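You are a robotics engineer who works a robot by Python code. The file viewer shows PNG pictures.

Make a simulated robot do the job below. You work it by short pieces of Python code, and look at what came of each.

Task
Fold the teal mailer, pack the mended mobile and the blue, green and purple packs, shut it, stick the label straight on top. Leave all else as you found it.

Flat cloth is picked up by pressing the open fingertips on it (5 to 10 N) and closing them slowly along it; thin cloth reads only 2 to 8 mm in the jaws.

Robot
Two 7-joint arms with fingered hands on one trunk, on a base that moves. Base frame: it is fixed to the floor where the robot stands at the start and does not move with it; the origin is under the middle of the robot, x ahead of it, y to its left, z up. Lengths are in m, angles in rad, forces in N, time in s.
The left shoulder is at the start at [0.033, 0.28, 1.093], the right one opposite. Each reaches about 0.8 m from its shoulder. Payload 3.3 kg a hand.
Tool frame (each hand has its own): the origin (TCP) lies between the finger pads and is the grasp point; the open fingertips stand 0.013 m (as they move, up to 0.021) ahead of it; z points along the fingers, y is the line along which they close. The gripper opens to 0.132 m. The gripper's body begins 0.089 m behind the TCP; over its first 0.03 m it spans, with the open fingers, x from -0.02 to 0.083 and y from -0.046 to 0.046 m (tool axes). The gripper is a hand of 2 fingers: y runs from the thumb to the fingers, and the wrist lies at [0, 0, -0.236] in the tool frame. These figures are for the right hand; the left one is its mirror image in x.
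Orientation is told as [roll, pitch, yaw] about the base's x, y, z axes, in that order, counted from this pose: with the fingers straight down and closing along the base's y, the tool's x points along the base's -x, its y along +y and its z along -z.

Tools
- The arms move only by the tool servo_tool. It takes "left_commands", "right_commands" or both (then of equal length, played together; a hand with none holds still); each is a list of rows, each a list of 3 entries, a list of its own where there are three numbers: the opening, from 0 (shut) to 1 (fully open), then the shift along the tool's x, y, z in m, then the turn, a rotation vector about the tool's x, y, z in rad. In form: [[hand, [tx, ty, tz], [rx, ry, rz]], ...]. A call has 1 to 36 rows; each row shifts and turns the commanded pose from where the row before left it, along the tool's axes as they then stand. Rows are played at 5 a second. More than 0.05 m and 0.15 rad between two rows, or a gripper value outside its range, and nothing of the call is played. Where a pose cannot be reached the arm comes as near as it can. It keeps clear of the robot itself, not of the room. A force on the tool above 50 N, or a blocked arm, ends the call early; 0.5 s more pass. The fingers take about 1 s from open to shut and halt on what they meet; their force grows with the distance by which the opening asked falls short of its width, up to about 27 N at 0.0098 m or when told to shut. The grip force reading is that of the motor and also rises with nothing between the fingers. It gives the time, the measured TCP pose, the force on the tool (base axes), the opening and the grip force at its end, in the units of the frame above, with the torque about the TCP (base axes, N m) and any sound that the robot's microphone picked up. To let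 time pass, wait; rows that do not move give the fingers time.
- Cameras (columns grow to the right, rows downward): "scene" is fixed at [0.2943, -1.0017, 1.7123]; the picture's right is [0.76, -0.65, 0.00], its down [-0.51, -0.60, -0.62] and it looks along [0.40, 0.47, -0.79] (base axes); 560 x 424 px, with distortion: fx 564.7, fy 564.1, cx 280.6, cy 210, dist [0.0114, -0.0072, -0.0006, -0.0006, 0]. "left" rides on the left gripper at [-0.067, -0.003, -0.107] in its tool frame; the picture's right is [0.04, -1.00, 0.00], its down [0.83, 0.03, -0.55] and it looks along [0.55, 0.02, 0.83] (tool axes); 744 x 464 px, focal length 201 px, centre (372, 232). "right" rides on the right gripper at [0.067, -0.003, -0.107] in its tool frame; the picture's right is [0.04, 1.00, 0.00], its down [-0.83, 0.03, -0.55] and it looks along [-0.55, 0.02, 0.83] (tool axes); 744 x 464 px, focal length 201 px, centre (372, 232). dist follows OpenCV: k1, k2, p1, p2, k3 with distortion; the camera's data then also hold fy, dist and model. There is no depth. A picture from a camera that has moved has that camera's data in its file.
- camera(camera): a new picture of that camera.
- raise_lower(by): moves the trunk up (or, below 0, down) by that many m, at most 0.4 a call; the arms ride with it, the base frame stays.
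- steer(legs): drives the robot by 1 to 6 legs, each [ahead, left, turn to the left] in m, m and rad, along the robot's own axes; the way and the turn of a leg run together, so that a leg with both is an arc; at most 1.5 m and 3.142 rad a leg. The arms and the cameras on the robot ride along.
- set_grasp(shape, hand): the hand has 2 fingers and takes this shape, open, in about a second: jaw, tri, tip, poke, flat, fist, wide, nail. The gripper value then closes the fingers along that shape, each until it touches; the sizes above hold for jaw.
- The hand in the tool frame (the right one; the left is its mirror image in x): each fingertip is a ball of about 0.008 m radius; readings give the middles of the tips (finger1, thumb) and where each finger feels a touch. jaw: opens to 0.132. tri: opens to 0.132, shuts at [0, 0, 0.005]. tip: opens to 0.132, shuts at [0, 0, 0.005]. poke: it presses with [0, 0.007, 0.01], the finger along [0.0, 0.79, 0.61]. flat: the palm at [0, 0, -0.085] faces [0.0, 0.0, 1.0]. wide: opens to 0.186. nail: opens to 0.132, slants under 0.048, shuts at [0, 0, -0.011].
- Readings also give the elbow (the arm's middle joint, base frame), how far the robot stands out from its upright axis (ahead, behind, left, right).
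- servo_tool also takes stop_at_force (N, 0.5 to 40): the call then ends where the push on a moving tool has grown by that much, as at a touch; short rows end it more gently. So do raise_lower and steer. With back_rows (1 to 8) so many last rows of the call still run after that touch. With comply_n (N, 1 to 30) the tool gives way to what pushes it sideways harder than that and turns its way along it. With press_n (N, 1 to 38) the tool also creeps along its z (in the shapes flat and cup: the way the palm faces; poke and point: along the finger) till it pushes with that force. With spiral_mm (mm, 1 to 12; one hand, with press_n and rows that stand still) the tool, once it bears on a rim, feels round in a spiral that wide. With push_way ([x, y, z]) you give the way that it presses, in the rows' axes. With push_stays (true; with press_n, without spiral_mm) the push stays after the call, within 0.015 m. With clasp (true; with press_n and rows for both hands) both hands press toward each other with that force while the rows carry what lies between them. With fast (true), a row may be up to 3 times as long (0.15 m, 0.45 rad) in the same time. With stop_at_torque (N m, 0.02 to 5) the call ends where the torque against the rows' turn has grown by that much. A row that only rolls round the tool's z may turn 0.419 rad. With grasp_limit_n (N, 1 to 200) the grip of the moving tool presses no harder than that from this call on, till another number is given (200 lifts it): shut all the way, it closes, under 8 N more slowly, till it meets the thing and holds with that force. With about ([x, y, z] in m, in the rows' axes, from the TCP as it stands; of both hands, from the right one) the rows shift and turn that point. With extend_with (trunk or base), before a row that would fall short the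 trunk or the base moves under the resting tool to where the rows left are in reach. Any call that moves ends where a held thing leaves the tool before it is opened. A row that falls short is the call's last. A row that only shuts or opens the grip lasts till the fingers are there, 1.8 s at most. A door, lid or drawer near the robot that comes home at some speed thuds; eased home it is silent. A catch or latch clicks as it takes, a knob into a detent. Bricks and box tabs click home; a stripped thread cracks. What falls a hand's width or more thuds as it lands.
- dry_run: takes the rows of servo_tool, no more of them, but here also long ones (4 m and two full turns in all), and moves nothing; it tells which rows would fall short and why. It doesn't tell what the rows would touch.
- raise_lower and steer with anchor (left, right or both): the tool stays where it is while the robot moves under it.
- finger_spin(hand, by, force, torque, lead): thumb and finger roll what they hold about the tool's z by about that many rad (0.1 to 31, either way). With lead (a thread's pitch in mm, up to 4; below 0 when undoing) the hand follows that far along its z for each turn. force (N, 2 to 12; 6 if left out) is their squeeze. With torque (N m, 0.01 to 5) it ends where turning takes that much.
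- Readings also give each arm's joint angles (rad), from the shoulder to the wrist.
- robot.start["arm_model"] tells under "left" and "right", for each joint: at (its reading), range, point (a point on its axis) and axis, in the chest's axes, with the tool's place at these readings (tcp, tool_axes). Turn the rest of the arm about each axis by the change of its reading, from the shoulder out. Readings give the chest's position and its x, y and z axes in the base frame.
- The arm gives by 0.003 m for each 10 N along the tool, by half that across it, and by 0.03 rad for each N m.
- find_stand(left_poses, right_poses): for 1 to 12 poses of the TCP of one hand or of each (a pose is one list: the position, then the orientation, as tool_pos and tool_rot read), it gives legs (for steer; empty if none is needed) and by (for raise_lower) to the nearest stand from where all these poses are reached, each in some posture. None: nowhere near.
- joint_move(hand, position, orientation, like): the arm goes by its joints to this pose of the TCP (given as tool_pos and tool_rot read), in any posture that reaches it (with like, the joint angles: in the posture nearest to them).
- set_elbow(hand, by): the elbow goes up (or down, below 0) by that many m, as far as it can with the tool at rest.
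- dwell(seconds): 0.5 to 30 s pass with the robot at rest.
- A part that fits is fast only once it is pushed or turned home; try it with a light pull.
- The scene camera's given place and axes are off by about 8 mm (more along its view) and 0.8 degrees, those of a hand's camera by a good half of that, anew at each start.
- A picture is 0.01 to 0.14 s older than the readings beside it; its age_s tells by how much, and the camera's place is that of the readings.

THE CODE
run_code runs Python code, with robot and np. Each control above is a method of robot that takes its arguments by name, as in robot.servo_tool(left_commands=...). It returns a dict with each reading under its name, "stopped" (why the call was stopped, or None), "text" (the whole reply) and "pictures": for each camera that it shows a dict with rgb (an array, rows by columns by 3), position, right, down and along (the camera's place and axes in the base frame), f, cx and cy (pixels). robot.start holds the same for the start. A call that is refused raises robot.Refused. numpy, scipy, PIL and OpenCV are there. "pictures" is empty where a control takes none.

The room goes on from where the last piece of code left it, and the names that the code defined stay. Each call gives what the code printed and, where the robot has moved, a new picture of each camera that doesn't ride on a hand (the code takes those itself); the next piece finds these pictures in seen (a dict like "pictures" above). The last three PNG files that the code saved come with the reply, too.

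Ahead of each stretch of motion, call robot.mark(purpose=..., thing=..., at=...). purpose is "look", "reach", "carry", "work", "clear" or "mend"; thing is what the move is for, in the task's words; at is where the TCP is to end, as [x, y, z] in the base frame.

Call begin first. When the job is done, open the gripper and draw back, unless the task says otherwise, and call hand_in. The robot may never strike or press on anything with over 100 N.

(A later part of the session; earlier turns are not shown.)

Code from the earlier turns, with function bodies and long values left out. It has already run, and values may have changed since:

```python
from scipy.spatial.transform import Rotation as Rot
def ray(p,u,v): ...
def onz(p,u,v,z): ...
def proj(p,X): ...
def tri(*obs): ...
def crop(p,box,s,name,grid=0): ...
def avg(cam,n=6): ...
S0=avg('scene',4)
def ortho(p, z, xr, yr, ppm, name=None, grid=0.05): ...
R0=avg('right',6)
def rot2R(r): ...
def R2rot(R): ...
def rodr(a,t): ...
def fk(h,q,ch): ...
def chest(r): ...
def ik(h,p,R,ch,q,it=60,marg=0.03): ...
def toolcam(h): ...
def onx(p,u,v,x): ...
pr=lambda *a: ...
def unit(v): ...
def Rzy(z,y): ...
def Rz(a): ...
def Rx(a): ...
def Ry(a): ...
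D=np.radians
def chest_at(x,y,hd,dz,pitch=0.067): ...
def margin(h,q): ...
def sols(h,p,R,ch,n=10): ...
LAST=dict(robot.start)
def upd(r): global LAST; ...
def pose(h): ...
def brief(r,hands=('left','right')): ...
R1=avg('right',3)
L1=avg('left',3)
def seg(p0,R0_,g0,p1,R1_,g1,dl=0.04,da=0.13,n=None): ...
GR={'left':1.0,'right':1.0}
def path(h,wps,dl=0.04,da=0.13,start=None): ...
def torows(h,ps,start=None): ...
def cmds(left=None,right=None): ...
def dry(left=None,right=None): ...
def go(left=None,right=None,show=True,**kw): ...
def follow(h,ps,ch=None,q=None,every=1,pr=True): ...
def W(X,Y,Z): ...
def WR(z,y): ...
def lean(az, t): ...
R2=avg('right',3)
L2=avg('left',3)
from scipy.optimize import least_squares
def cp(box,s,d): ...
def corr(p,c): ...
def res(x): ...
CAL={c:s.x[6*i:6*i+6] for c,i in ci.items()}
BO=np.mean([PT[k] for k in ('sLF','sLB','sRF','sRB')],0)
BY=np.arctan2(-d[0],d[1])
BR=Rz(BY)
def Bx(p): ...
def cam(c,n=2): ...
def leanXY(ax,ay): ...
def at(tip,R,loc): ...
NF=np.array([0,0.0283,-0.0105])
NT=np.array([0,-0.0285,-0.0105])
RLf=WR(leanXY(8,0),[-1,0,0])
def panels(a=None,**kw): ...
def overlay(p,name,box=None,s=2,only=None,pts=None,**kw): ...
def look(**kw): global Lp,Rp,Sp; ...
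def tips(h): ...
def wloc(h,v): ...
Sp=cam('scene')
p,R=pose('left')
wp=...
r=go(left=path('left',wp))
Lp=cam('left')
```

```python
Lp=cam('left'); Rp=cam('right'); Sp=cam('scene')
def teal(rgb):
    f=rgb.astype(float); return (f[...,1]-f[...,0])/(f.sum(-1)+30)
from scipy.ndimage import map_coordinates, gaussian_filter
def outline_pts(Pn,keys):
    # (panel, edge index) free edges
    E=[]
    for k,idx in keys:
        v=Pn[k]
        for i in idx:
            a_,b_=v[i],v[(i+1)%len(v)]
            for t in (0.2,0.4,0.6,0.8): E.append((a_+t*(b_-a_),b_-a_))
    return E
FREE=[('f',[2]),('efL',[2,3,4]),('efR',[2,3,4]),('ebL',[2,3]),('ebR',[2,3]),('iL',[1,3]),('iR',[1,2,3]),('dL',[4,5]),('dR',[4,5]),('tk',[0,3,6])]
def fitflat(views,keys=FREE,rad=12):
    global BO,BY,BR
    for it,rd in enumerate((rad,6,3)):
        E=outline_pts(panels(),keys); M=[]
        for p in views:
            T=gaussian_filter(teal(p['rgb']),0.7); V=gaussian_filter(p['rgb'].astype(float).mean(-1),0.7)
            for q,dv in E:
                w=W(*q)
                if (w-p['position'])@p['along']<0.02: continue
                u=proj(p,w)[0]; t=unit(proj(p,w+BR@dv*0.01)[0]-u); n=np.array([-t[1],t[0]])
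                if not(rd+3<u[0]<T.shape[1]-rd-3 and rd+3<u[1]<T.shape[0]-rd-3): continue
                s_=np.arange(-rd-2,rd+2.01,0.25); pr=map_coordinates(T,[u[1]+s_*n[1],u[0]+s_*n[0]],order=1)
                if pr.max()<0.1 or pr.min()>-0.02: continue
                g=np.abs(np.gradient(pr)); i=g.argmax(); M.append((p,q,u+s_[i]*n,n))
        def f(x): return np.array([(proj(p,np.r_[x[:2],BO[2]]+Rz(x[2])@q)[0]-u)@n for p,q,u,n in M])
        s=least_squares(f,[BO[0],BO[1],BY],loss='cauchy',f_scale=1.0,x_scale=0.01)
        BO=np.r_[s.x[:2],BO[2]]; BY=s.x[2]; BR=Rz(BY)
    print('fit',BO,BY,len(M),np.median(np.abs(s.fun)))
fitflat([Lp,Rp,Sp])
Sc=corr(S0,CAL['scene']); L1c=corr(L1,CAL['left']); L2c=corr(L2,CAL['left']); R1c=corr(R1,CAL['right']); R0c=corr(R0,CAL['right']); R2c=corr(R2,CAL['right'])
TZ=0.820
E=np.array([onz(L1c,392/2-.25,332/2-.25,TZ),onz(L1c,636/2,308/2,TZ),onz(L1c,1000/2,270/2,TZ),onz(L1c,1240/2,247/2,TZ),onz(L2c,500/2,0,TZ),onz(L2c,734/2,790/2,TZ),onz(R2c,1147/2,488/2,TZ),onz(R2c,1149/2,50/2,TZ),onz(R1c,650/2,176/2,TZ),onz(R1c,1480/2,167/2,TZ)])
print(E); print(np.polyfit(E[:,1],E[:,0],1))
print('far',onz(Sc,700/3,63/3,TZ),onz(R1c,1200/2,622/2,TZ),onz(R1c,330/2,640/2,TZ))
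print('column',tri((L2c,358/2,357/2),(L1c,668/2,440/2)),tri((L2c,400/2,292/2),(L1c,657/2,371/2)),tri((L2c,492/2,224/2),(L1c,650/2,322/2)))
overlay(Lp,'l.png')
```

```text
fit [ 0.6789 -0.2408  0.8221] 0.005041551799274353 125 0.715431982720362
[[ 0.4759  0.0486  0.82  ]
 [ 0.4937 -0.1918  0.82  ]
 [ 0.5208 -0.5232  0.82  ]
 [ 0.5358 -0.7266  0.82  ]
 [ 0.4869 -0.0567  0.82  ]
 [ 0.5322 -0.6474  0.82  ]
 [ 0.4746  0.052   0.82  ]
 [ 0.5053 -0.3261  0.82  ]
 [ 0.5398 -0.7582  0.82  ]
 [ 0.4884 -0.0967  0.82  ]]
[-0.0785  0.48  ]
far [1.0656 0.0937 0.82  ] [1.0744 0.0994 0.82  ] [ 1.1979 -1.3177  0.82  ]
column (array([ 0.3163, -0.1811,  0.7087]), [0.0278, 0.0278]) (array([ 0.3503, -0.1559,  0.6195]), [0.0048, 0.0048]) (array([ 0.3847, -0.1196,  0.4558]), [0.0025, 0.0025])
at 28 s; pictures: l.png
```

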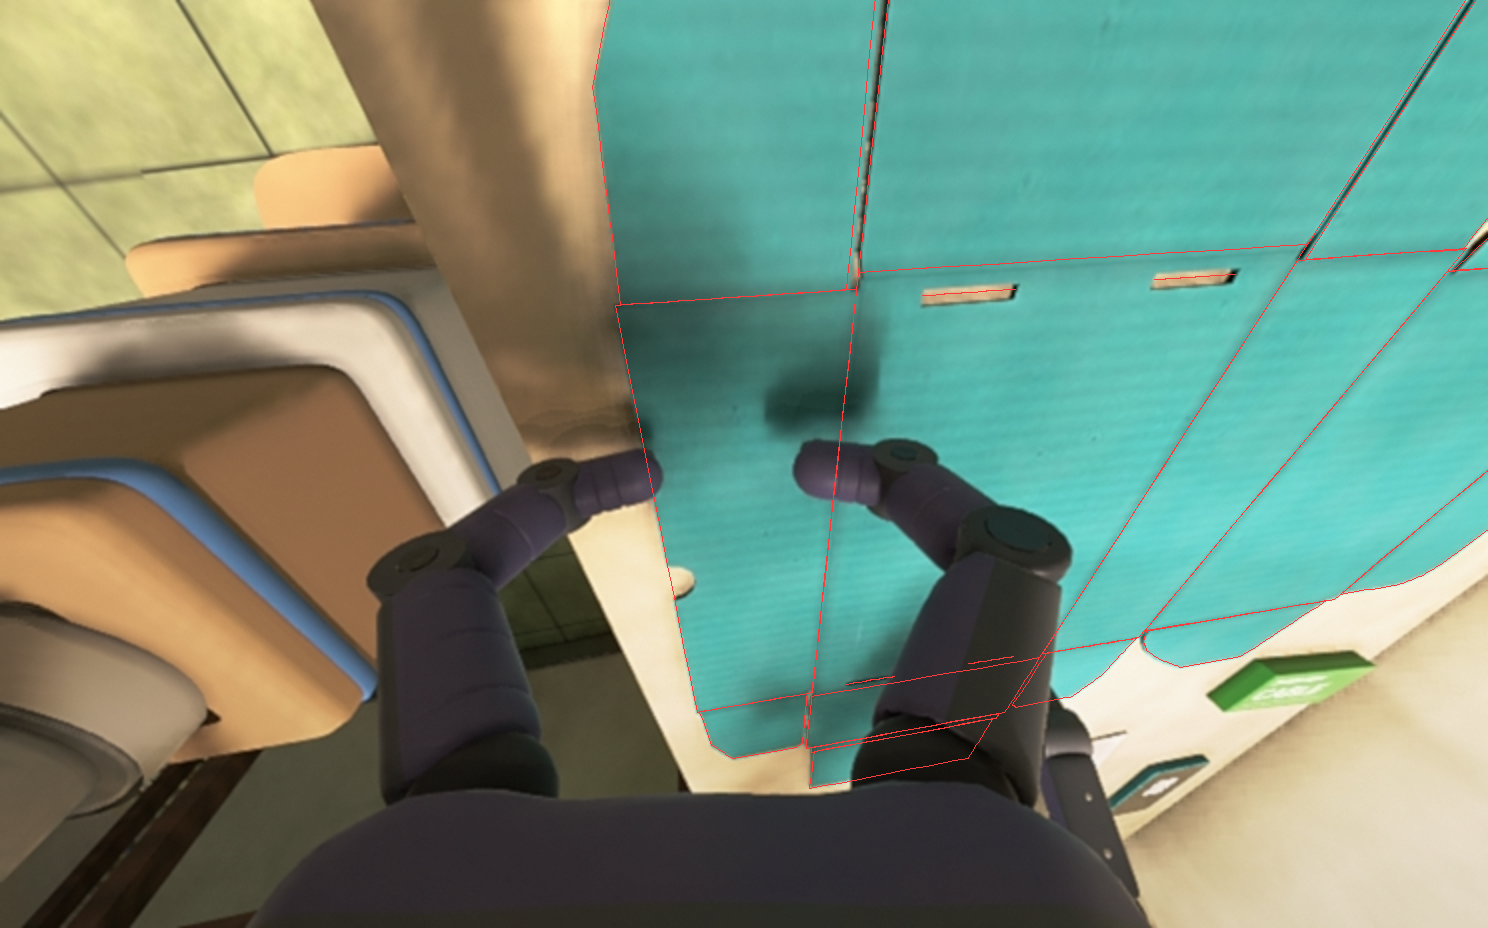

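```python
robot.mark(purpose='mend',thing='teal mailer',at=at(W(-0.02,0.075,0.008),RLf,NF).tolist())
p,R=pose('left')
r=go(left=path('left',[(at(W(-0.06,0.075,0.024),R,NF),None),(at(W(-0.02,0.075,0.014),R,NF),None)],dl=0.03))
p,R=pose('left')
r=go(left=path('left',[(p+[0,0,-0.014],None)],dl=0.003),stop_at_force=8); print(tips('left'),tips('right'),r['right_force'])
def rigid(h,dp,dyaw,c,n,dz=0):
    p,R=pose(h); out=[]
    for k in range(1,n+1):
        t=k/n; t=t*t*(3-2*t); Q=Rz(dyaw*t); out.append((c+Q@(p-c)+np.array(dp)*t+[0,0,dz*min(1,k/2)],Q@R,GR[h]))
    return out
dp=[-0.04,0.0,0]
dry(left=rigid('left',dp,0.03,BO,6),right=rigid('right',dp,0.03,BO,6))
```

```text
t 29.1 stopped: None
  left [0.6885, -0.1657, 0.8308] [-0.131, -0.002, 1.59] F [-0.4, -0.1, 0.2] gap 0.0388 g 0.1 q [ 1.74  0.01 -2.12  1.32 -1.04  0.13 -0.24]
  > left joints allow a turn about the tool's z of: [2.967, -3.491]
  err left [ 0.0005 -0.0004  0.0012] 0.008
t 30.7 stopped: stopped in row 5 (left hand): the force on the tool changed by as much as was asked; the commanded pose now lies on the row's line, as far along as the tool got
  left [0.6882, -0.1657, 0.8225] [-0.136, 0.001, 1.591] F [1.0, 0.0, 5.8] gap 0.0387 g 0.0 q [ 1.72  0.02 -2.12  1.32 -1.03  0.12 -0.24]
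  > left_touch: [[0.0001, 0.0279, -0.0038], -]
  > left joints allow a turn about the tool's z of: [2.967, -3.491]
  > stopped in row 5 (left hand): the force on the tool changed by as much as was asked; the commanded pose now lies on the row's line, as far along as the tool got
  err left [-0.0003  0.      0.0057] 0.006
[array([-0.0186,  0.0746,  0.0092]), array([0.0364, 0.0747, 0.015 ])] [array([ 0.0065, -0.0561,  0.0116]), array([ 0.0072, -0.0661,  0.0108])] [1.3, -0.6, 11.9]
DRY 6 every row is in reach
left fingertips at the last pose, as now bent (base frame): [[0.617, -0.167, 0.829], [0.672, -0.164, 0.837]]
right fingertips at the last pose, as now bent (base frame): [[0.646, -0.297, 0.828], [0.646, -0.307, 0.828]]
at 31 s; pictures: scene
```

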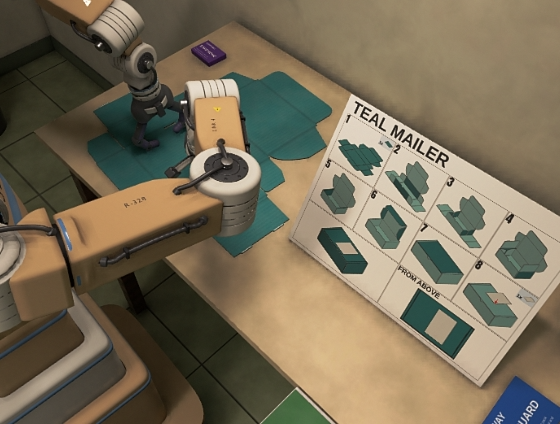

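```python
robot.mark(purpose='work',thing='teal mailer',at=(pose('right')[0]+dp).tolist())
r=go(left=rigid('left',dp,0.03,BO,6,-0.0005),right=rigid('right',dp,0.03,BO,6,0.001))
BO=BO+dp; BY+=0.03; BR=Rz(BY)
Lp=cam('left'); Rp=cam('right'); Sp=cam('scene'); fitflat([Lp,Rp,Sp],rad=16); overlay(Lp,'l.png'); overlay(Sp,'s.png',box=(40,0,380,290),s=4)
```

```text
t 32.4 stopped: None
  left [0.6475, -0.1655, 0.8246] [-0.138, 0.0, 1.619] F [2.3, -0.2, 4.9] gap 0.0389 g 0.1 q [ 1.73  0.07 -2.07  1.56 -1.07  0.   -0.07]
  right [0.6482, -0.303, 0.8367] [0.378, -0.135, 0.05] F [4.8, 0.2, 9.1] gap 0.0 g 27.0 q [ 1.39  0.28 -1.55  1.57 -1.12 -0.2   1.16]
  > left_touch: [[-0.0006, 0.0272, -0.0034], -]
  > left joints allow a turn about the tool's z of: [3.142, -3.142]
  > right joints allow a turn about the tool's z of: [1.92, -4.538]
  err left [ 0.0016 -0.      0.0026] 0.003
  err right [ 0.0009 -0.     -0.001 ] 0.004
fit [ 0.6747 -0.2421  0.8221] 0.011498976199304308 102 0.49321043063526127
at 32 s; pictures: scene, l.png, s.png
```

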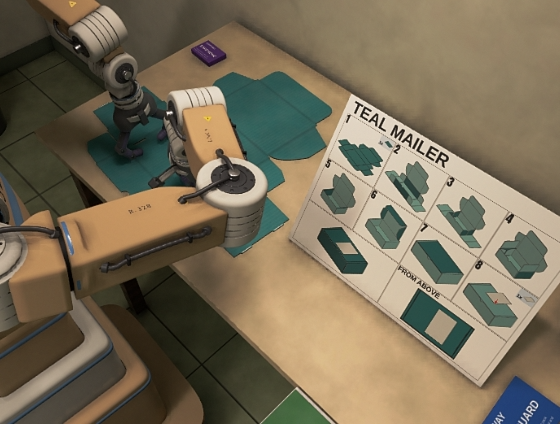

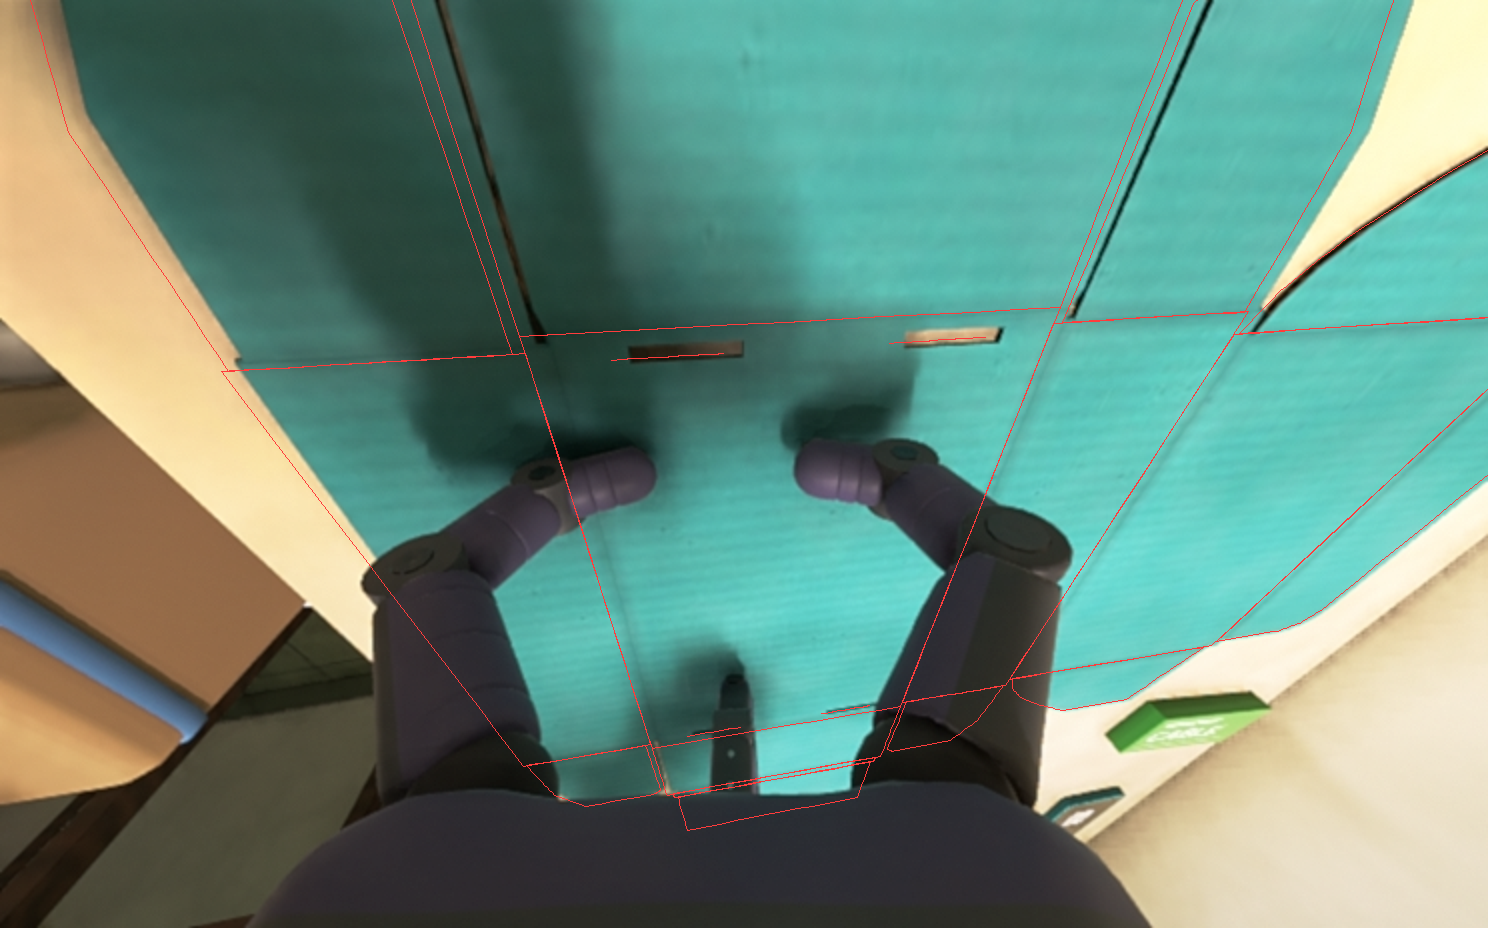

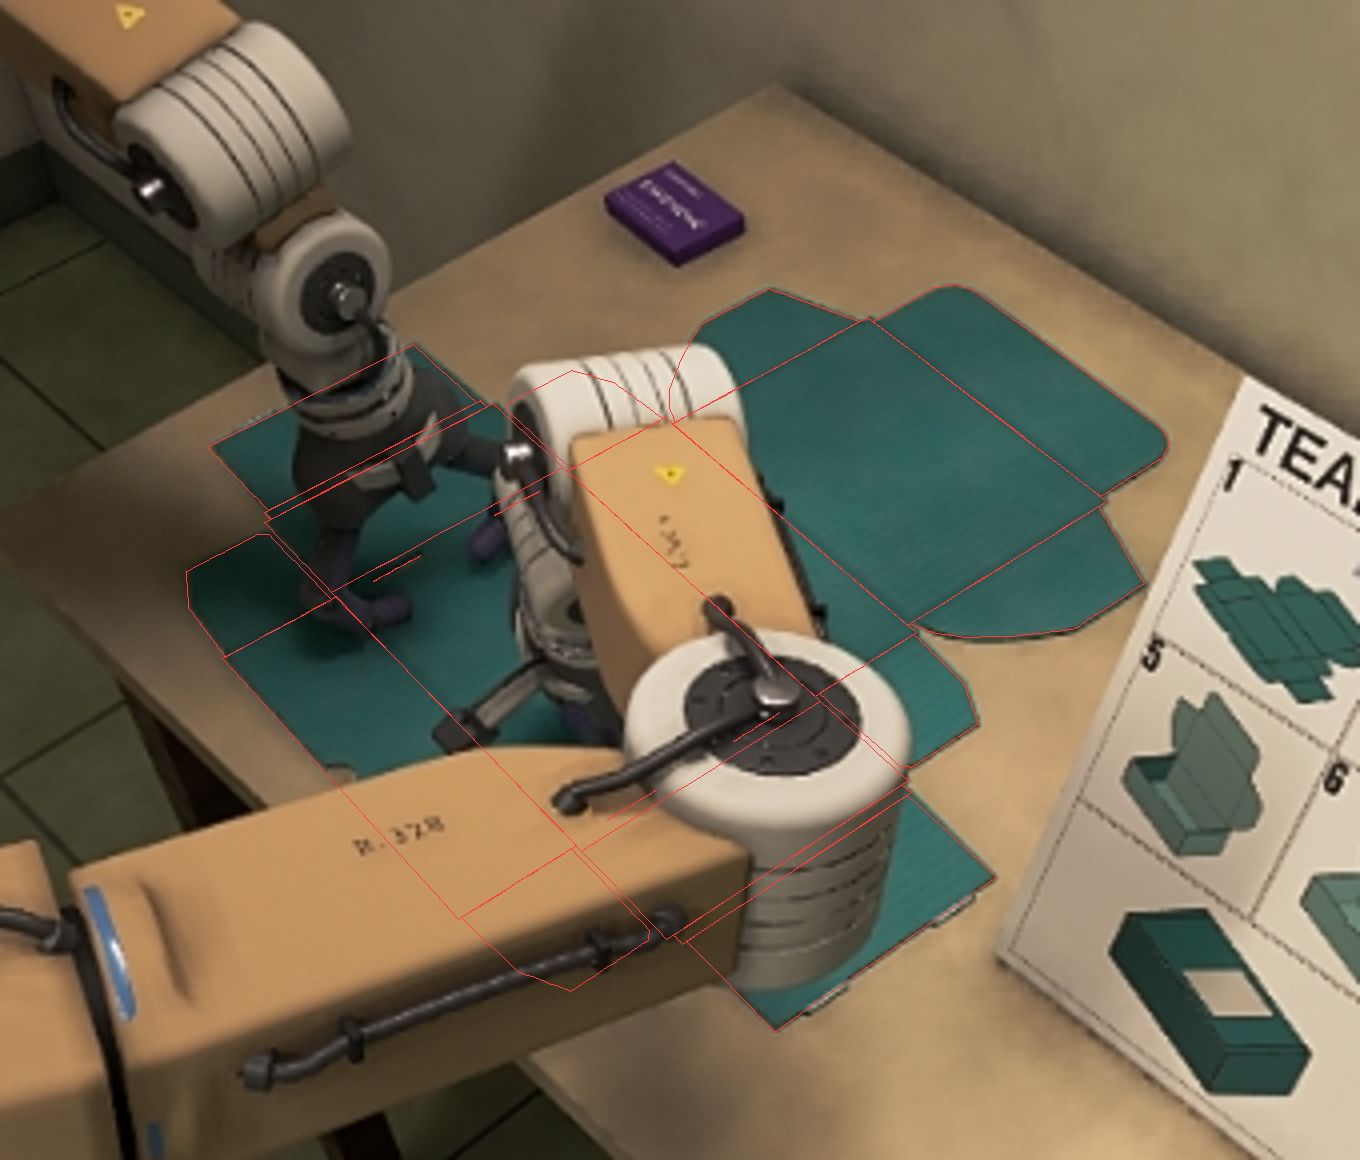

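```python
BO=np.array([0.6775,-0.2415,0.8221]); BY=0.007; BR=Rz(BY)
print('card corners',tri((Sc,866/3-.33,714/3-.33),(R0c,620/2,620/2)),tri((Sc,1053/3-.33,283/3-.33),(R1c,943/2,742/2)),onz(R2c,63/2,294/2,0.822),onz(R0c,325.5,349,0.822))
RL2=WR(leanXY(-3,0),[-1,0,0]); RR2=WR(leanXY(20,4),[0,1,0])
JT=np.array([0,0,0.005])
pl_,Rl_=pose('left'); pr0,Rr0=pose('right')
pl=path('left',[(pl_+[0.004,0.004,0.018],None,None,1),(at(W(0.075,0.205,0.026),RL2,NT),RL2,None,5),(at(W(0.083,0.215,0.012),RL2,NT),RL2,None,2)])
pr_=path('right',[(pr0+[0.004,-0.004,0.02],None,None,1),(at(W(0.075,-0.195,0.028),RR2,JT),RR2,None,5),(at(W(0.085,-0.205,0.014),RR2,JT),RR2,None,2)])
dry(left=pl,right=pr_); follow('left',pl,every=10); follow('right',pr_,every=10)
```

```text
card corners (array([ 0.7157, -0.5377,  0.8271]), [0.002, 0.002]) (array([ 0.8568, -0.5247,  1.0887]), [0.0006, 0.0006]) [ 0.9049 -0.5177  0.822 ] [ 0.908  -0.5197  0.822 ]
DRY 8 every row is in reach
left fingertips at the last pose, as now bent (base frame): [[0.7, -0.026, 0.834], [0.757, -0.025, 0.832]]
right fingertips at the last pose, as now bent (base frame): [[0.762, -0.442, 0.832], [0.761, -0.451, 0.834]]
0 [ 1.77  0.08 -2.05  1.55 -1.09  0.04 -0.09] e 0.0 m 0.37 elb [0.54 0.01 1.23]
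7 [ 1.68  0.08 -2.39  0.79 -1.03  0.63 -0.75] e 0.0001 m 0.18 elb [0.54 0.01 1.19]
0 [ 1.43  0.29 -1.53  1.57 -1.16 -0.16  1.16] e 0.0 m 0.31 elb [ 0.55 -0.61  1.15]
7 [ 1.51  0.36 -1.69  1.35 -1.16 -0.3   0.95] e 0.0 m 0.31 elb [ 0.55 -0.63  1.16]
at 32 s; pictures: scene
```

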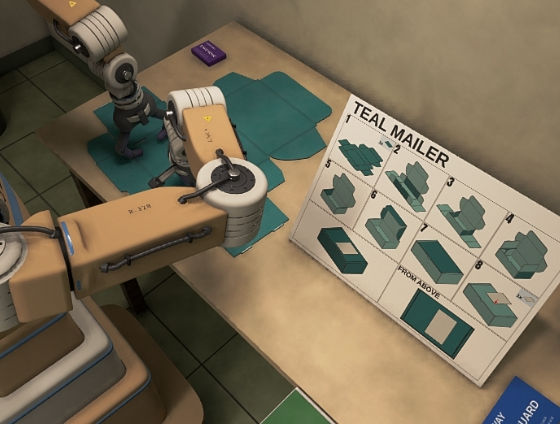

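```python
import re, ast
CMD={}
def sync(h,Rc=None):
    r=robot.dry_run(**{h+'_commands':[[GR[h],[0,0,0],[0,0,0]]]})
    T=np.array(ast.literal_eval(re.search(h+r' fingertips at the last pose[^:]*: (\[\[.*\]\])',r['text']).group(1)))
    R=pose(h)[1] if Rc is None else Rc
    CMD[h]=((T-np.array(LAST[h+'_fingertips'])@R.T).mean(0),R)
    return CMD[h][0]-pose(h)[0]
def path(h,wps,dl=0.04,da=0.13,start=None):
    p,R=start[:2] if start else CMD[h]; g=start[2] if start else GR[h]; out=[]
    for w in wps:
        p1=p if w[0] is None else np.array(w[0],float); R1_=R if w[1] is None else w[1]; g1=g if len(w)<3 or w[2] is None else w[2]
        n=w[3] if len(w)>3 else None
        s_=seg(p,R,g,p1,R1_,g1,dl,da,n)
        if n is not None:
            s2=seg(p,R,g,p1,R1_,g1,0.048,0.145)
            if len(s2)>n: s_=s2
        out+=s_; p,R,g=p1,R1_,g1
    return out
def cmds(left=None,right=None):
    d={k:list(v) for k,v in (('left',left),('right',right)) if v}
    n=max(len(v) for v in d.values())
    for k in d: d[k]+= [d[k][-1]]*(n-len(d[k]))
    return d,{k+'_commands':torows(k,v,CMD[k]) for k,v in d.items()}
def go(left=None,right=None,show=True,**kw):
    d,c=cmds(left,right); r=upd(robot.servo_tool(**c,**kw))
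    for k in d:
        GR[k]=d[k][-1][2]
        if r['stopped'] or 'press_n' in kw or 'comply_n' in kw or 'short' in r['text']:
            same=np.allclose(d[k][-1][1],CMD[k][1],atol=1e-6)
            sync(k,CMD[k][1] if same and 'comply_n' not in kw else None)
        else: CMD[k]=d[k][-1][:2]
    if show:
        brief(r,tuple(d))
        for k in d: print('  err',k,(np.array(r[k+'_tool_pos'])-d[k][-1][0]).round(4),round(float(np.linalg.norm(Rot.from_matrix(rot2R(r[k+'_tool_rot']).T@d[k][-1][1]).as_rotvec())),3),'tips',tips(k))
    return r
print(sync('left'),sync('right'))
pl=path('left',[(pl_+[0.004,0.004,0.018],None,None,1),(at(W(0.075,0.205,0.026),RL2,NT),RL2,None,5),(at(W(0.083,0.215,0.012),RL2,NT),RL2,None,2)])
pr_=path('right',[(pr0+[0.004,-0.004,0.02],None,None,1),(at(W(0.075,-0.195,0.028),RR2,JT),RR2,None,5),(at(W(0.085,-0.205,0.014),RR2,JT),RR2,None,2)])
robot.mark(purpose='reach',thing='teal mailer',at=pr_[-1][0].tolist())
r=go(left=pl,right=pr_)
Lp=cam('left'); Rp=cam('right'); Sp=cam('scene'); fitflat([Lp,Rp,Sp],rad=8); overlay(Lp,'l.png'); overlay(Rp,'r.png')
```

```text
[-0.0021  0.0002 -0.0033] [-0.0029 -0.0003 -0.0043]
t 35.1 stopped: None
  left [0.7293, -0.0253, 0.8256] [0.048, -0.003, 1.583] F [-0.1, 0.6, 0.8] gap 0.0398 g 0.1 q [ 1.67  0.12 -2.26  0.81 -1.13  0.53 -0.82]
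  right [0.7647, -0.4462, 0.8401] [0.064, -0.347, 0.013] F [0.2, -0.3, 0.2] gap 0.0 g 26.8 q [ 1.52  0.36 -1.7   1.36 -1.16 -0.3   0.96]
  > left joints allow a turn about the tool's z of: [2.443, -4.189]
  > right joints allow a turn about the tool's z of: [2.269, -4.363]
  err left [-0.0007  0.0008  0.0005] 0.007 tips [array([0.0256, 0.2162, 0.0155]), array([0.0823, 0.2152, 0.013 ])]
  err right [ 0.0025  0.     -0.0007] 0.006 tips [array([ 0.0875, -0.2003,  0.0135]), array([ 0.0867, -0.2108,  0.0146])]
fit [ 0.6762 -0.2408  0.8221] 0.006223435048867271 131 0.49434757392650286
at 35 s; pictures: scene, l.png, r.png
```

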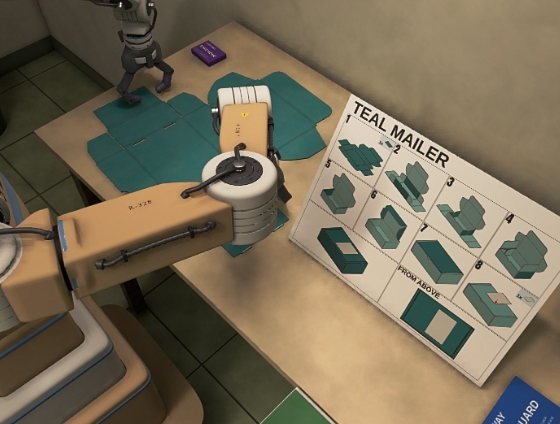

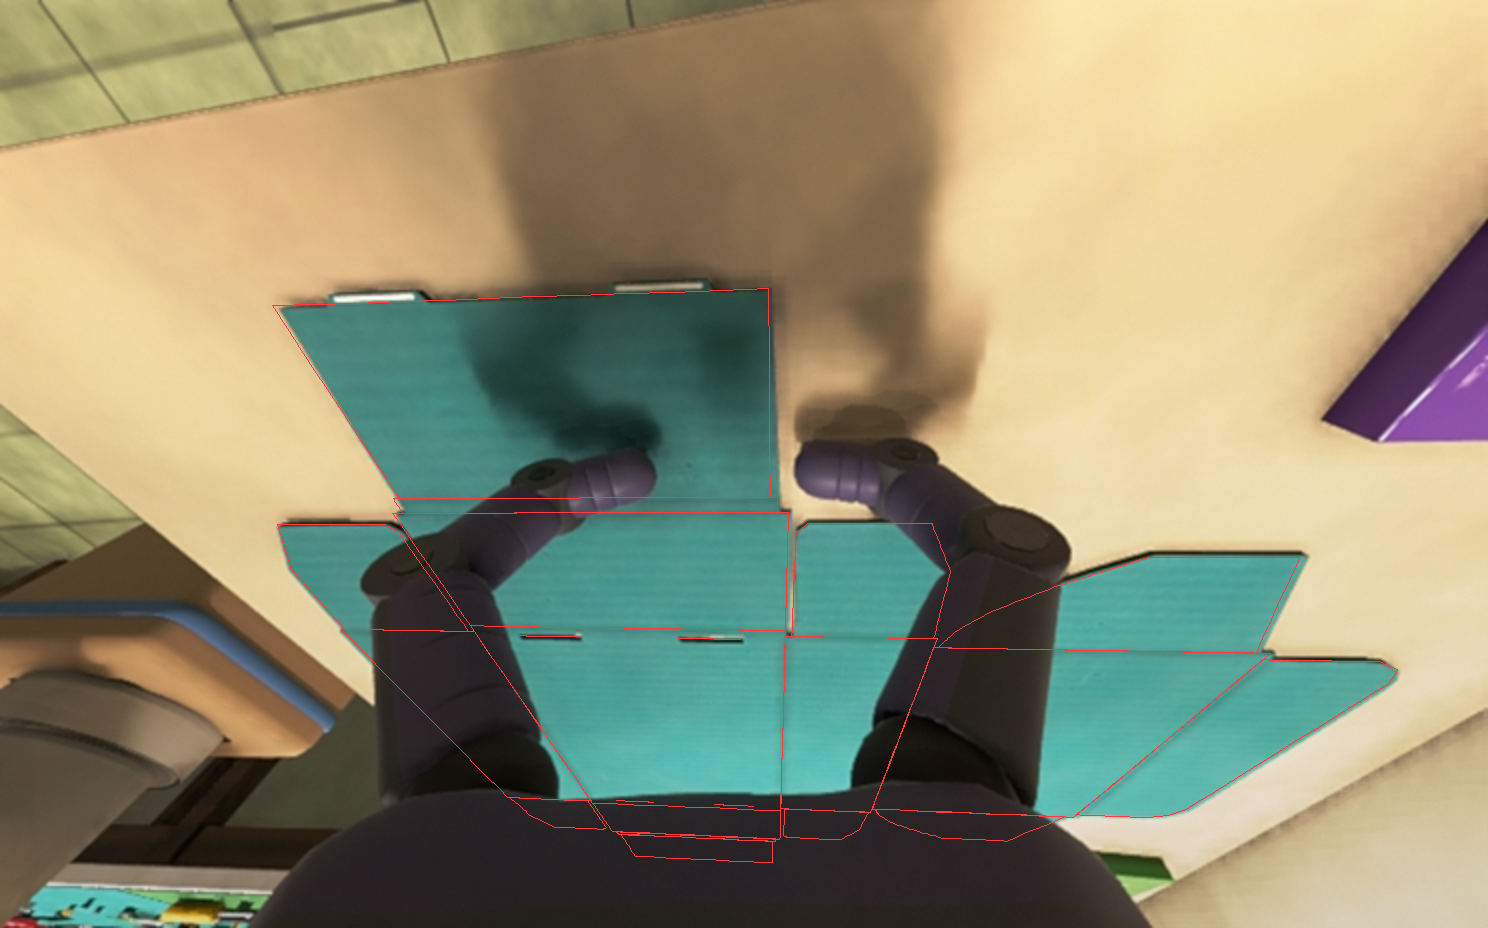

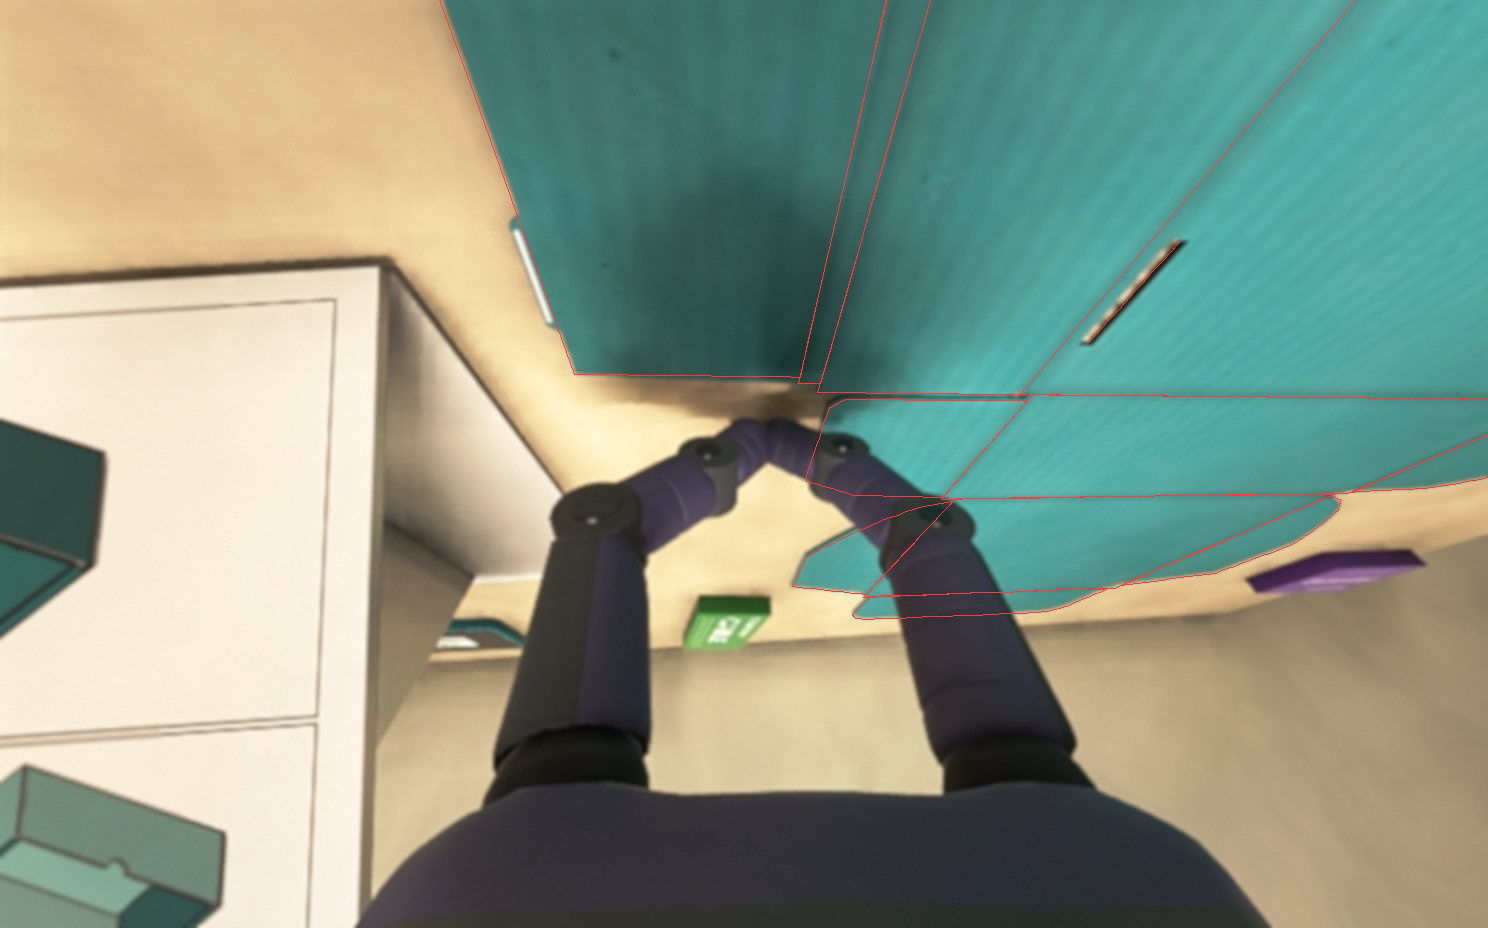

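```python
KEEP=dict(S0=Sc,L1=L1c,L2=L2c,R0=R0c,R1=R1c,R2=R2c,L3=Lp,R3=Rp)
pl=path('left',[(CMD['left'][0]+[0,0,-0.006],None,None,2),(None,None,None,2)]); pr_=path('right',[(CMD['right'][0]+[0,0,-0.005],None,None,2),(None,None,None,2)])
BOt=np.array([0.534,-0.232,BO[2]]); BYt=0.0785
robot.mark(purpose='work',thing='teal mailer',at=(BOt+Rz(BYt)@[0.076,-0.205,0.012]).tolist())
r=go(left=pl,right=pr_,press_n=3)
def pull(h,tipnow,tipto,n):
    p,R=CMD[h]; d=BOt+Rz(BYt)@np.array(tipto)-W(*tipnow); d[2]=0
    return [(p+d*s,R,GR[h]) for s in [(lambda t:t*t*(3-2*t))(k/n) for k in range(1,n+1)]]
tl=tips('left')[1]; tr=np.mean(tips('right'),0)
r=go(left=pull('left',tl,[0.0755,0.215,0],16),right=pull('right',tr,[0.0755,-0.205,0],16),press_n=3)
BO=BOt.copy(); BY=BYt; BR=Rz(BY)
Lp=cam('left'); Rp=cam('right'); Sp=cam('scene'); fitflat([Lp,Rp,Sp],rad=12); overlay(Lp,'l.png'); overlay(Rp,'r.png')
```

```text
t 36.1 stopped: None
  left [0.7286, -0.0258, 0.8187] [0.048, -0.001, 1.583] F [0.1, -0.4, 2.3] gap 0.04 g 0.0 q [ 1.65  0.11 -2.27  0.78 -1.11  0.54 -0.82]
  right [0.7643, -0.4456, 0.8344] [0.065, -0.348, 0.014] F [0.1, 0.4, 5.6] gap 0.0 g 27.3 q [ 1.51  0.36 -1.7   1.34 -1.14 -0.3   0.95]
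  > left_mean force: [0.09, -0.24, 2.94]
  > left_touch: [[0.0006, 0.023, -0.0026], [0.0002, -0.0293, -0.0025]]
  > right_mean force: [-0.05, 0.06, 4.34]
  > left joints allow a turn about the tool's z of: [2.443, -4.189]
  > right joints allow a turn about the tool's z of: [2.269, -4.363]
  err left [-0.0014  0.0003 -0.0004] 0.007 tips [array([0.028 , 0.2146, 0.0088]), array([0.0827, 0.214 , 0.0061])]
  err right [ 0.0021  0.0006 -0.0014] 0.007 tips [array([ 0.0885, -0.2004,  0.0078]), array([ 0.0878, -0.2109,  0.0088])]
t 39.8 stopped: None
  left [0.5626, -0.0116, 0.8194] [0.05, -0.001, 1.585] F [1.0, 0.6, 1.1] gap 0.0388 g 0.0 q [ 1.71  0.62 -2.03  1.94 -1.19 -0.01 -0.31]
  right [0.6288, -0.4297, 0.8333] [0.063, -0.351, 0.007] F [6.1, -0.8, 12.6] gap 0.0 g 26.7 q [ 1.46  0.42 -1.68  2.01 -1.42 -0.54  1.58]
  > left_touch: [[0.0001, 0.0228, -0.0017], [0.0054, -0.0232, -0.0039]]
  > left joints allow a turn about the tool's z of: [2.793, -3.316]
  > right joints allow a turn about the tool's z of: [1.396, -4.712]
  err left [-0.0016 -0.0009  0.0028] 0.008 tips [array([-0.1401,  0.2292,  0.0093]), array([-0.0838,  0.2302,  0.0086])]
  err right [0.0044 0.0007 0.0003] 0.003 tips [array([-0.0466, -0.1845,  0.0073]), array([-0.0476, -0.1941,  0.0078])]
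fit [ 0.5342 -0.2308  0.8221] 0.09309631213977244 100 0.5200420949157587
at 40 s; pictures: scene, l.png, r.png
```

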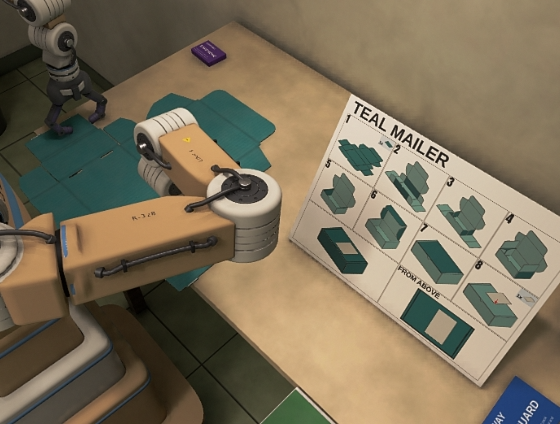

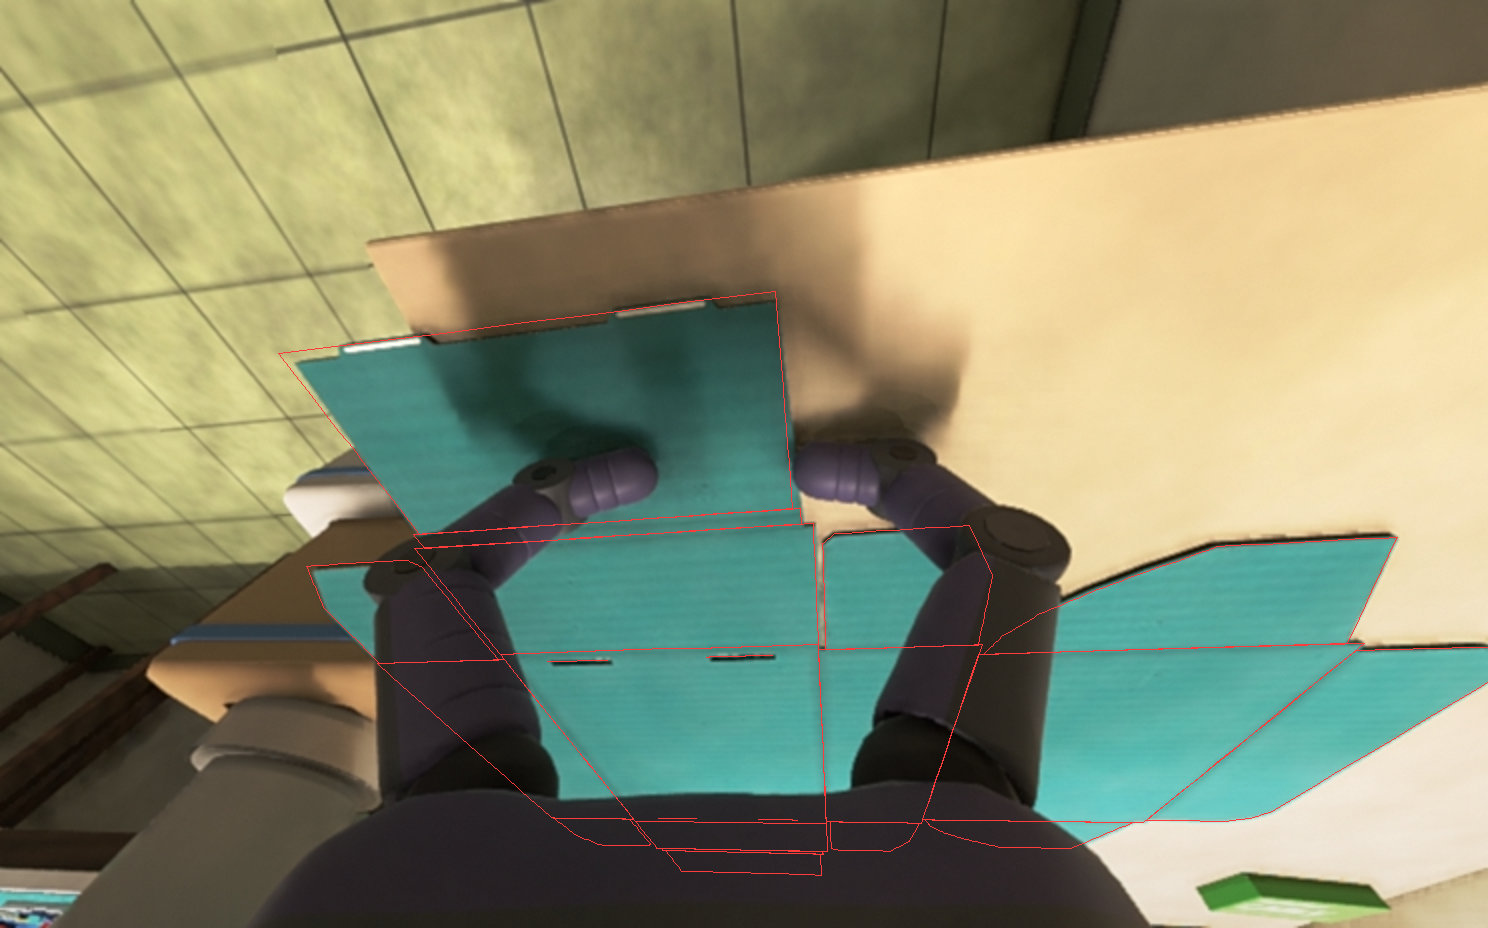

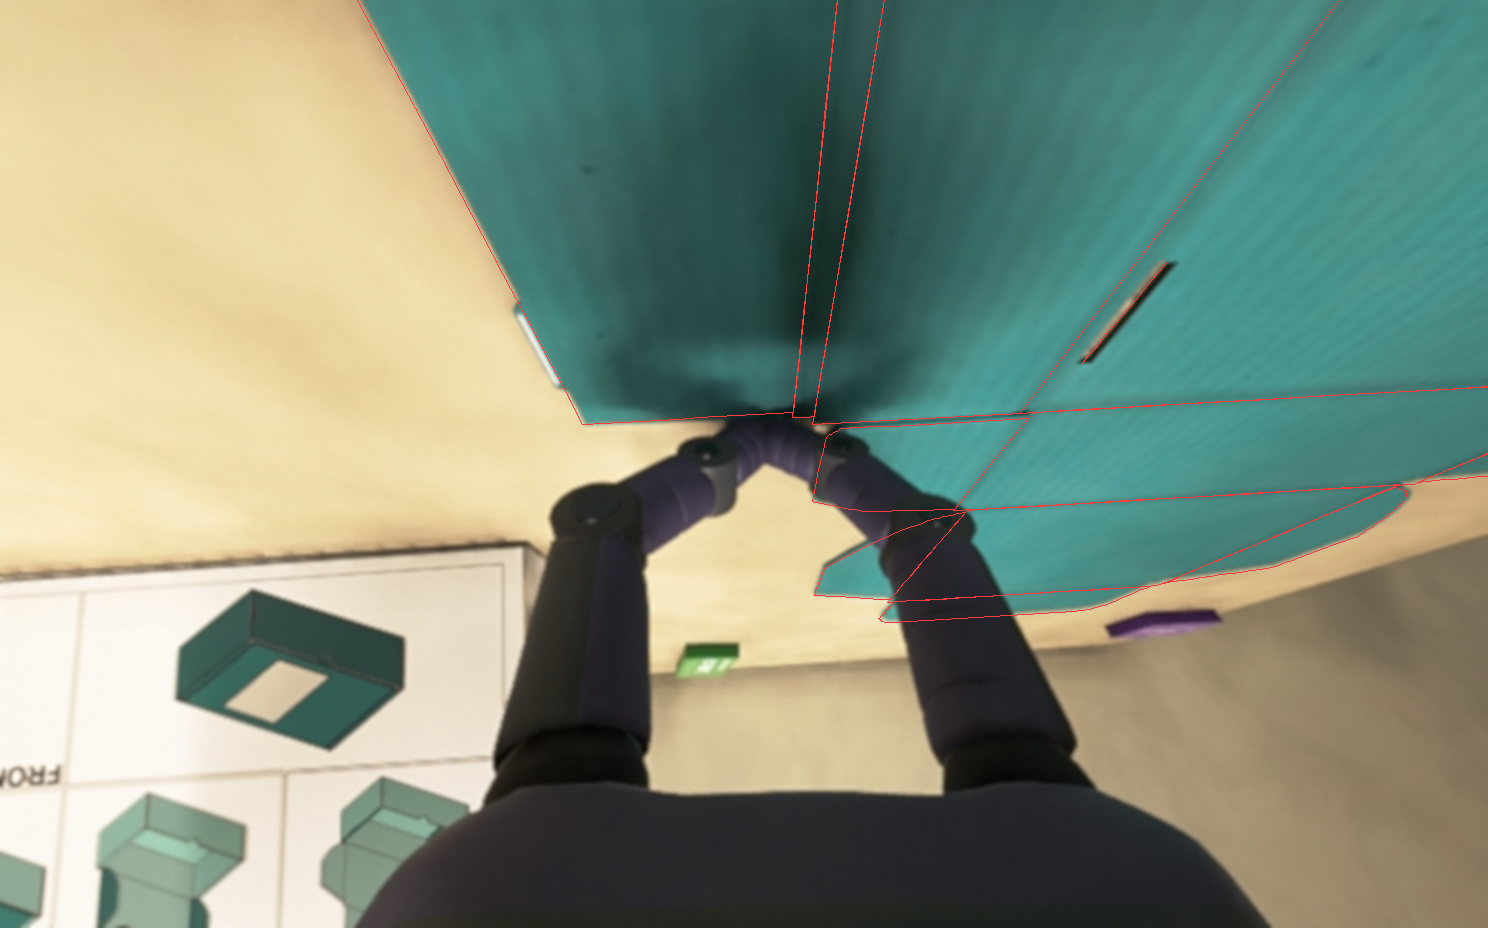

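```python
BO=np.array([0.5345,-0.231,0.8221]); BY=0.089; BR=Rz(BY)
rx,ry,rh=LAST['robot x, y, heading']
tgt=np.r_[BO[:2]-0.43*np.array([np.cos(BY),np.sin(BY)]),BY]
def prefrom(p,R):  # pose to take now so that after the drive it stands at p,R
    Q=Rz(rh-tgt[2]); return np.r_[rx,ry,0]+Q@(p-np.r_[tgt[:2],0]),Q@R
RRh=WR(leanXY(7,25),[0,1,0]); RLf=WR(leanXY(22,-15),[-1,0,0])
NF=np.array([0,0.032,-0.0105]); NT=np.array([0,-0.032,-0.0105])
pl=path('left',[(CMD['left'][0]+[0.004,0,0.018],None,None,1),(*prefrom(at(W(-0.162,0.075,0.04),RLf,NF),RLf),0.355)])
pr_=path('right',[(CMD['right'][0]+[0.004,0,0.025],None,None,1),(*prefrom(W(0.012,-0.055,0.04),RRh),None)])
dry(left=pl,right=pr_); follow('left',pl,every=10); follow('right',pr_,every=10); print(tgt)
```

```text
DRY 6 every row is in reach
left fingertips at the last pose, as now bent (base frame): [[0.501, -0.201, 0.864], [0.553, -0.194, 0.885]]
right fingertips at the last pose, as now bent (base frame): [[0.676, -0.32, 0.859], [0.676, -0.329, 0.857]]
0 [ 1.74  0.61 -2.02  1.91 -1.21  0.05 -0.32] e 0.0 m 0.25 elb [0.5  0.15 1.22]
5 [ 1.71  0.11 -1.93  2.34 -1.26 -0.61  0.67] e 0.0 m 0.18 elb [0.54 0.01 1.21]
0 [ 1.5   0.43 -1.66  2.03 -1.44 -0.48  1.59] e 0.0 m 0.03 elb [ 0.54 -0.65  1.17]
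4 [ 1.42  0.36 -1.51  1.5  -1.11 -0.07  1.05] e 0.0001 m 0.35 elb [ 0.55 -0.63  1.15]
[ 0.1062 -0.2692  0.089 ]
at 40 s; pictures: scene
```

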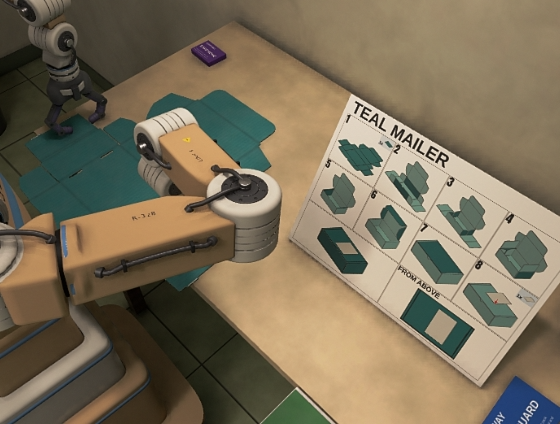

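```python
def steer_to(tgt,**kw):
    rx,ry,rh=LAST['robot x, y, heading']; dth=tgt[2]-rh
    d=Rz(-rh)@np.r_[tgt[0]-rx,tgt[1]-ry,0]
    # way and turn run together: undo the arc
    k=1 if abs(dth)<1e-6 else (dth/2)/np.sin(dth/2); d=Rz(-dth/2)@d*k
    r=upd(robot.steer(legs=[[float(d[0]),float(d[1]),float(dth)]],**kw)); brief(r); print(r['robot x, y, heading'],r['chest position'])
    for h in ('left','right'): sync(h)
    return r
robot.mark(purpose='reach',thing='teal mailer',at=W(0.012,-0.055,0.016).tolist())
r=go(left=pl,right=pr_)
r=steer_to(tgt)
pl=path('left',[(at(W(-0.166,0.075,0.005),RLf,NF),RLf,None,3)]); pr_=path('right',[(W(0.012,-0.055,0.021),RRh,None,3)])
r=go(left=pl,right=pr_)
r=upd(robot.servo_tool(right_commands=[[0,[0,0,0],[0,0,0]]]*5,press_n=14,push_way=wloc('right',[0,0,-1]),push_stays=True)); brief(r); print(tips('right')); sync('right',RRh)
Lp=cam('left'); Rp=cam('right'); Sp=cam('scene'); fitflat([Lp,Rp,Sp],keys=FREE[3:],rad=8); overlay(Lp,'l.png'); overlay(Rp,'r.png')
```

```text
t 42.3 stopped: None
  left [0.5318, -0.2001, 0.8635] [-0.367, 0.262, 1.605] F [0.8, 0.1, 0.4] gap 0.048 g 0.1 q [ 1.76  0.09 -1.98  2.36 -1.2  -0.61  0.69]
  right [0.6762, -0.3272, 0.8611] [0.429, -0.117, 0.034] F [0.4, -0.4, -0.9] gap 0.0 g 27.1 q [ 1.52  0.36 -1.66  1.53 -1.01  0.    1.13]
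  > left joints allow a turn about the tool's z of: [3.665, -2.269]
  > right joints allow a turn about the tool's z of: [2.094, -4.538]
  err left [ 0.0006 -0.0002 -0.0004] 0.005 tips [array([-0.033 ,  0.0324,  0.04  ]), array([0.0263, 0.0353, 0.0635])]
  err right [ 0.0004 -0.0015 -0.001 ] 0.007 tips [array([ 0.1329, -0.1017,  0.0365]), array([ 0.1327, -0.1123,  0.0337])]
t 44.2 stopped: None
  left [0.3995, -0.1683, 0.8639] [-0.376, 0.262, 1.661] F [-0.3, 0.4, 0.1] gap 0.048 g 0.1 q [ 1.76  0.08 -1.98  2.36 -1.21 -0.62  0.71]
  right [0.5515, -0.2871, 0.8594] [0.428, -0.114, 0.088] F [-0.7, 0.3, -0.2] gap 0.0 g 27.2 q [ 1.52  0.36 -1.66  1.53 -1.01  0.    1.13]
[0.1058, -0.2717, 0.08] [0.1154, -0.2683, 1.192]
t 45.3 stopped: None
  left [0.397, -0.1666, 0.8301] [-0.376, 0.261, 1.66] F [1.4, -0.2, -0.5] gap 0.048 g 0.2 q [ 1.64  0.08 -2.05  2.3  -1.18 -0.73  0.63]
  right [0.5499, -0.285, 0.8417] [0.433, -0.12, 0.09] F [-0.1, 0.2, 0.6] gap 0.0 g 26.7 q [ 1.48  0.35 -1.68  1.51 -0.97 -0.03  1.1 ]
  > left joints allow a turn about the tool's z of: [3.665, -2.443]
  > right joints allow a turn about the tool's z of: [2.094, -4.538]
  err left [0.0011 0.001  0.0012] 0.004 tips [array([-0.1643,  0.0758,  0.0063]), array([-0.1055,  0.0821,  0.0303])]
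  err right [-0.0014 -0.0003 -0.0014] 0.002 tips [array([ 0.0104, -0.0484,  0.0171]), array([ 0.0109, -0.059 ,  0.0143])]
t 46.4 stopped: None
  left [0.3961, -0.1683, 0.8278] [-0.377, 0.261, 1.662] F [0.3, -1.1, 0.0] gap 0.048 g 0.1 q [ 1.64  0.09 -2.05  2.29 -1.17 -0.73  0.61]
  right [0.5514, -0.2863, 0.8361] [0.437, -0.121, 0.09] F [-1.6, -5.0, 15.4] gap 0.0 g 26.8 q [ 1.46  0.35 -1.68  1.49 -0.96 -0.03  1.08]
  > left_mean force: [0.07, -0.09, 0.25]
  > right_mean force: [-0.71, -2.52, 8.86]
  > right joints allow a turn about the tool's z of: [2.269, -4.538]
[array([ 0.0124, -0.0487,  0.011 ]), array([ 0.0124, -0.059 ,  0.0102])]
fit [ 0.5327 -0.2328  0.8221] 0.09756145407443313 97 0.4781328047669274
at 46 s; pictures: scene, l.png, r.png
```

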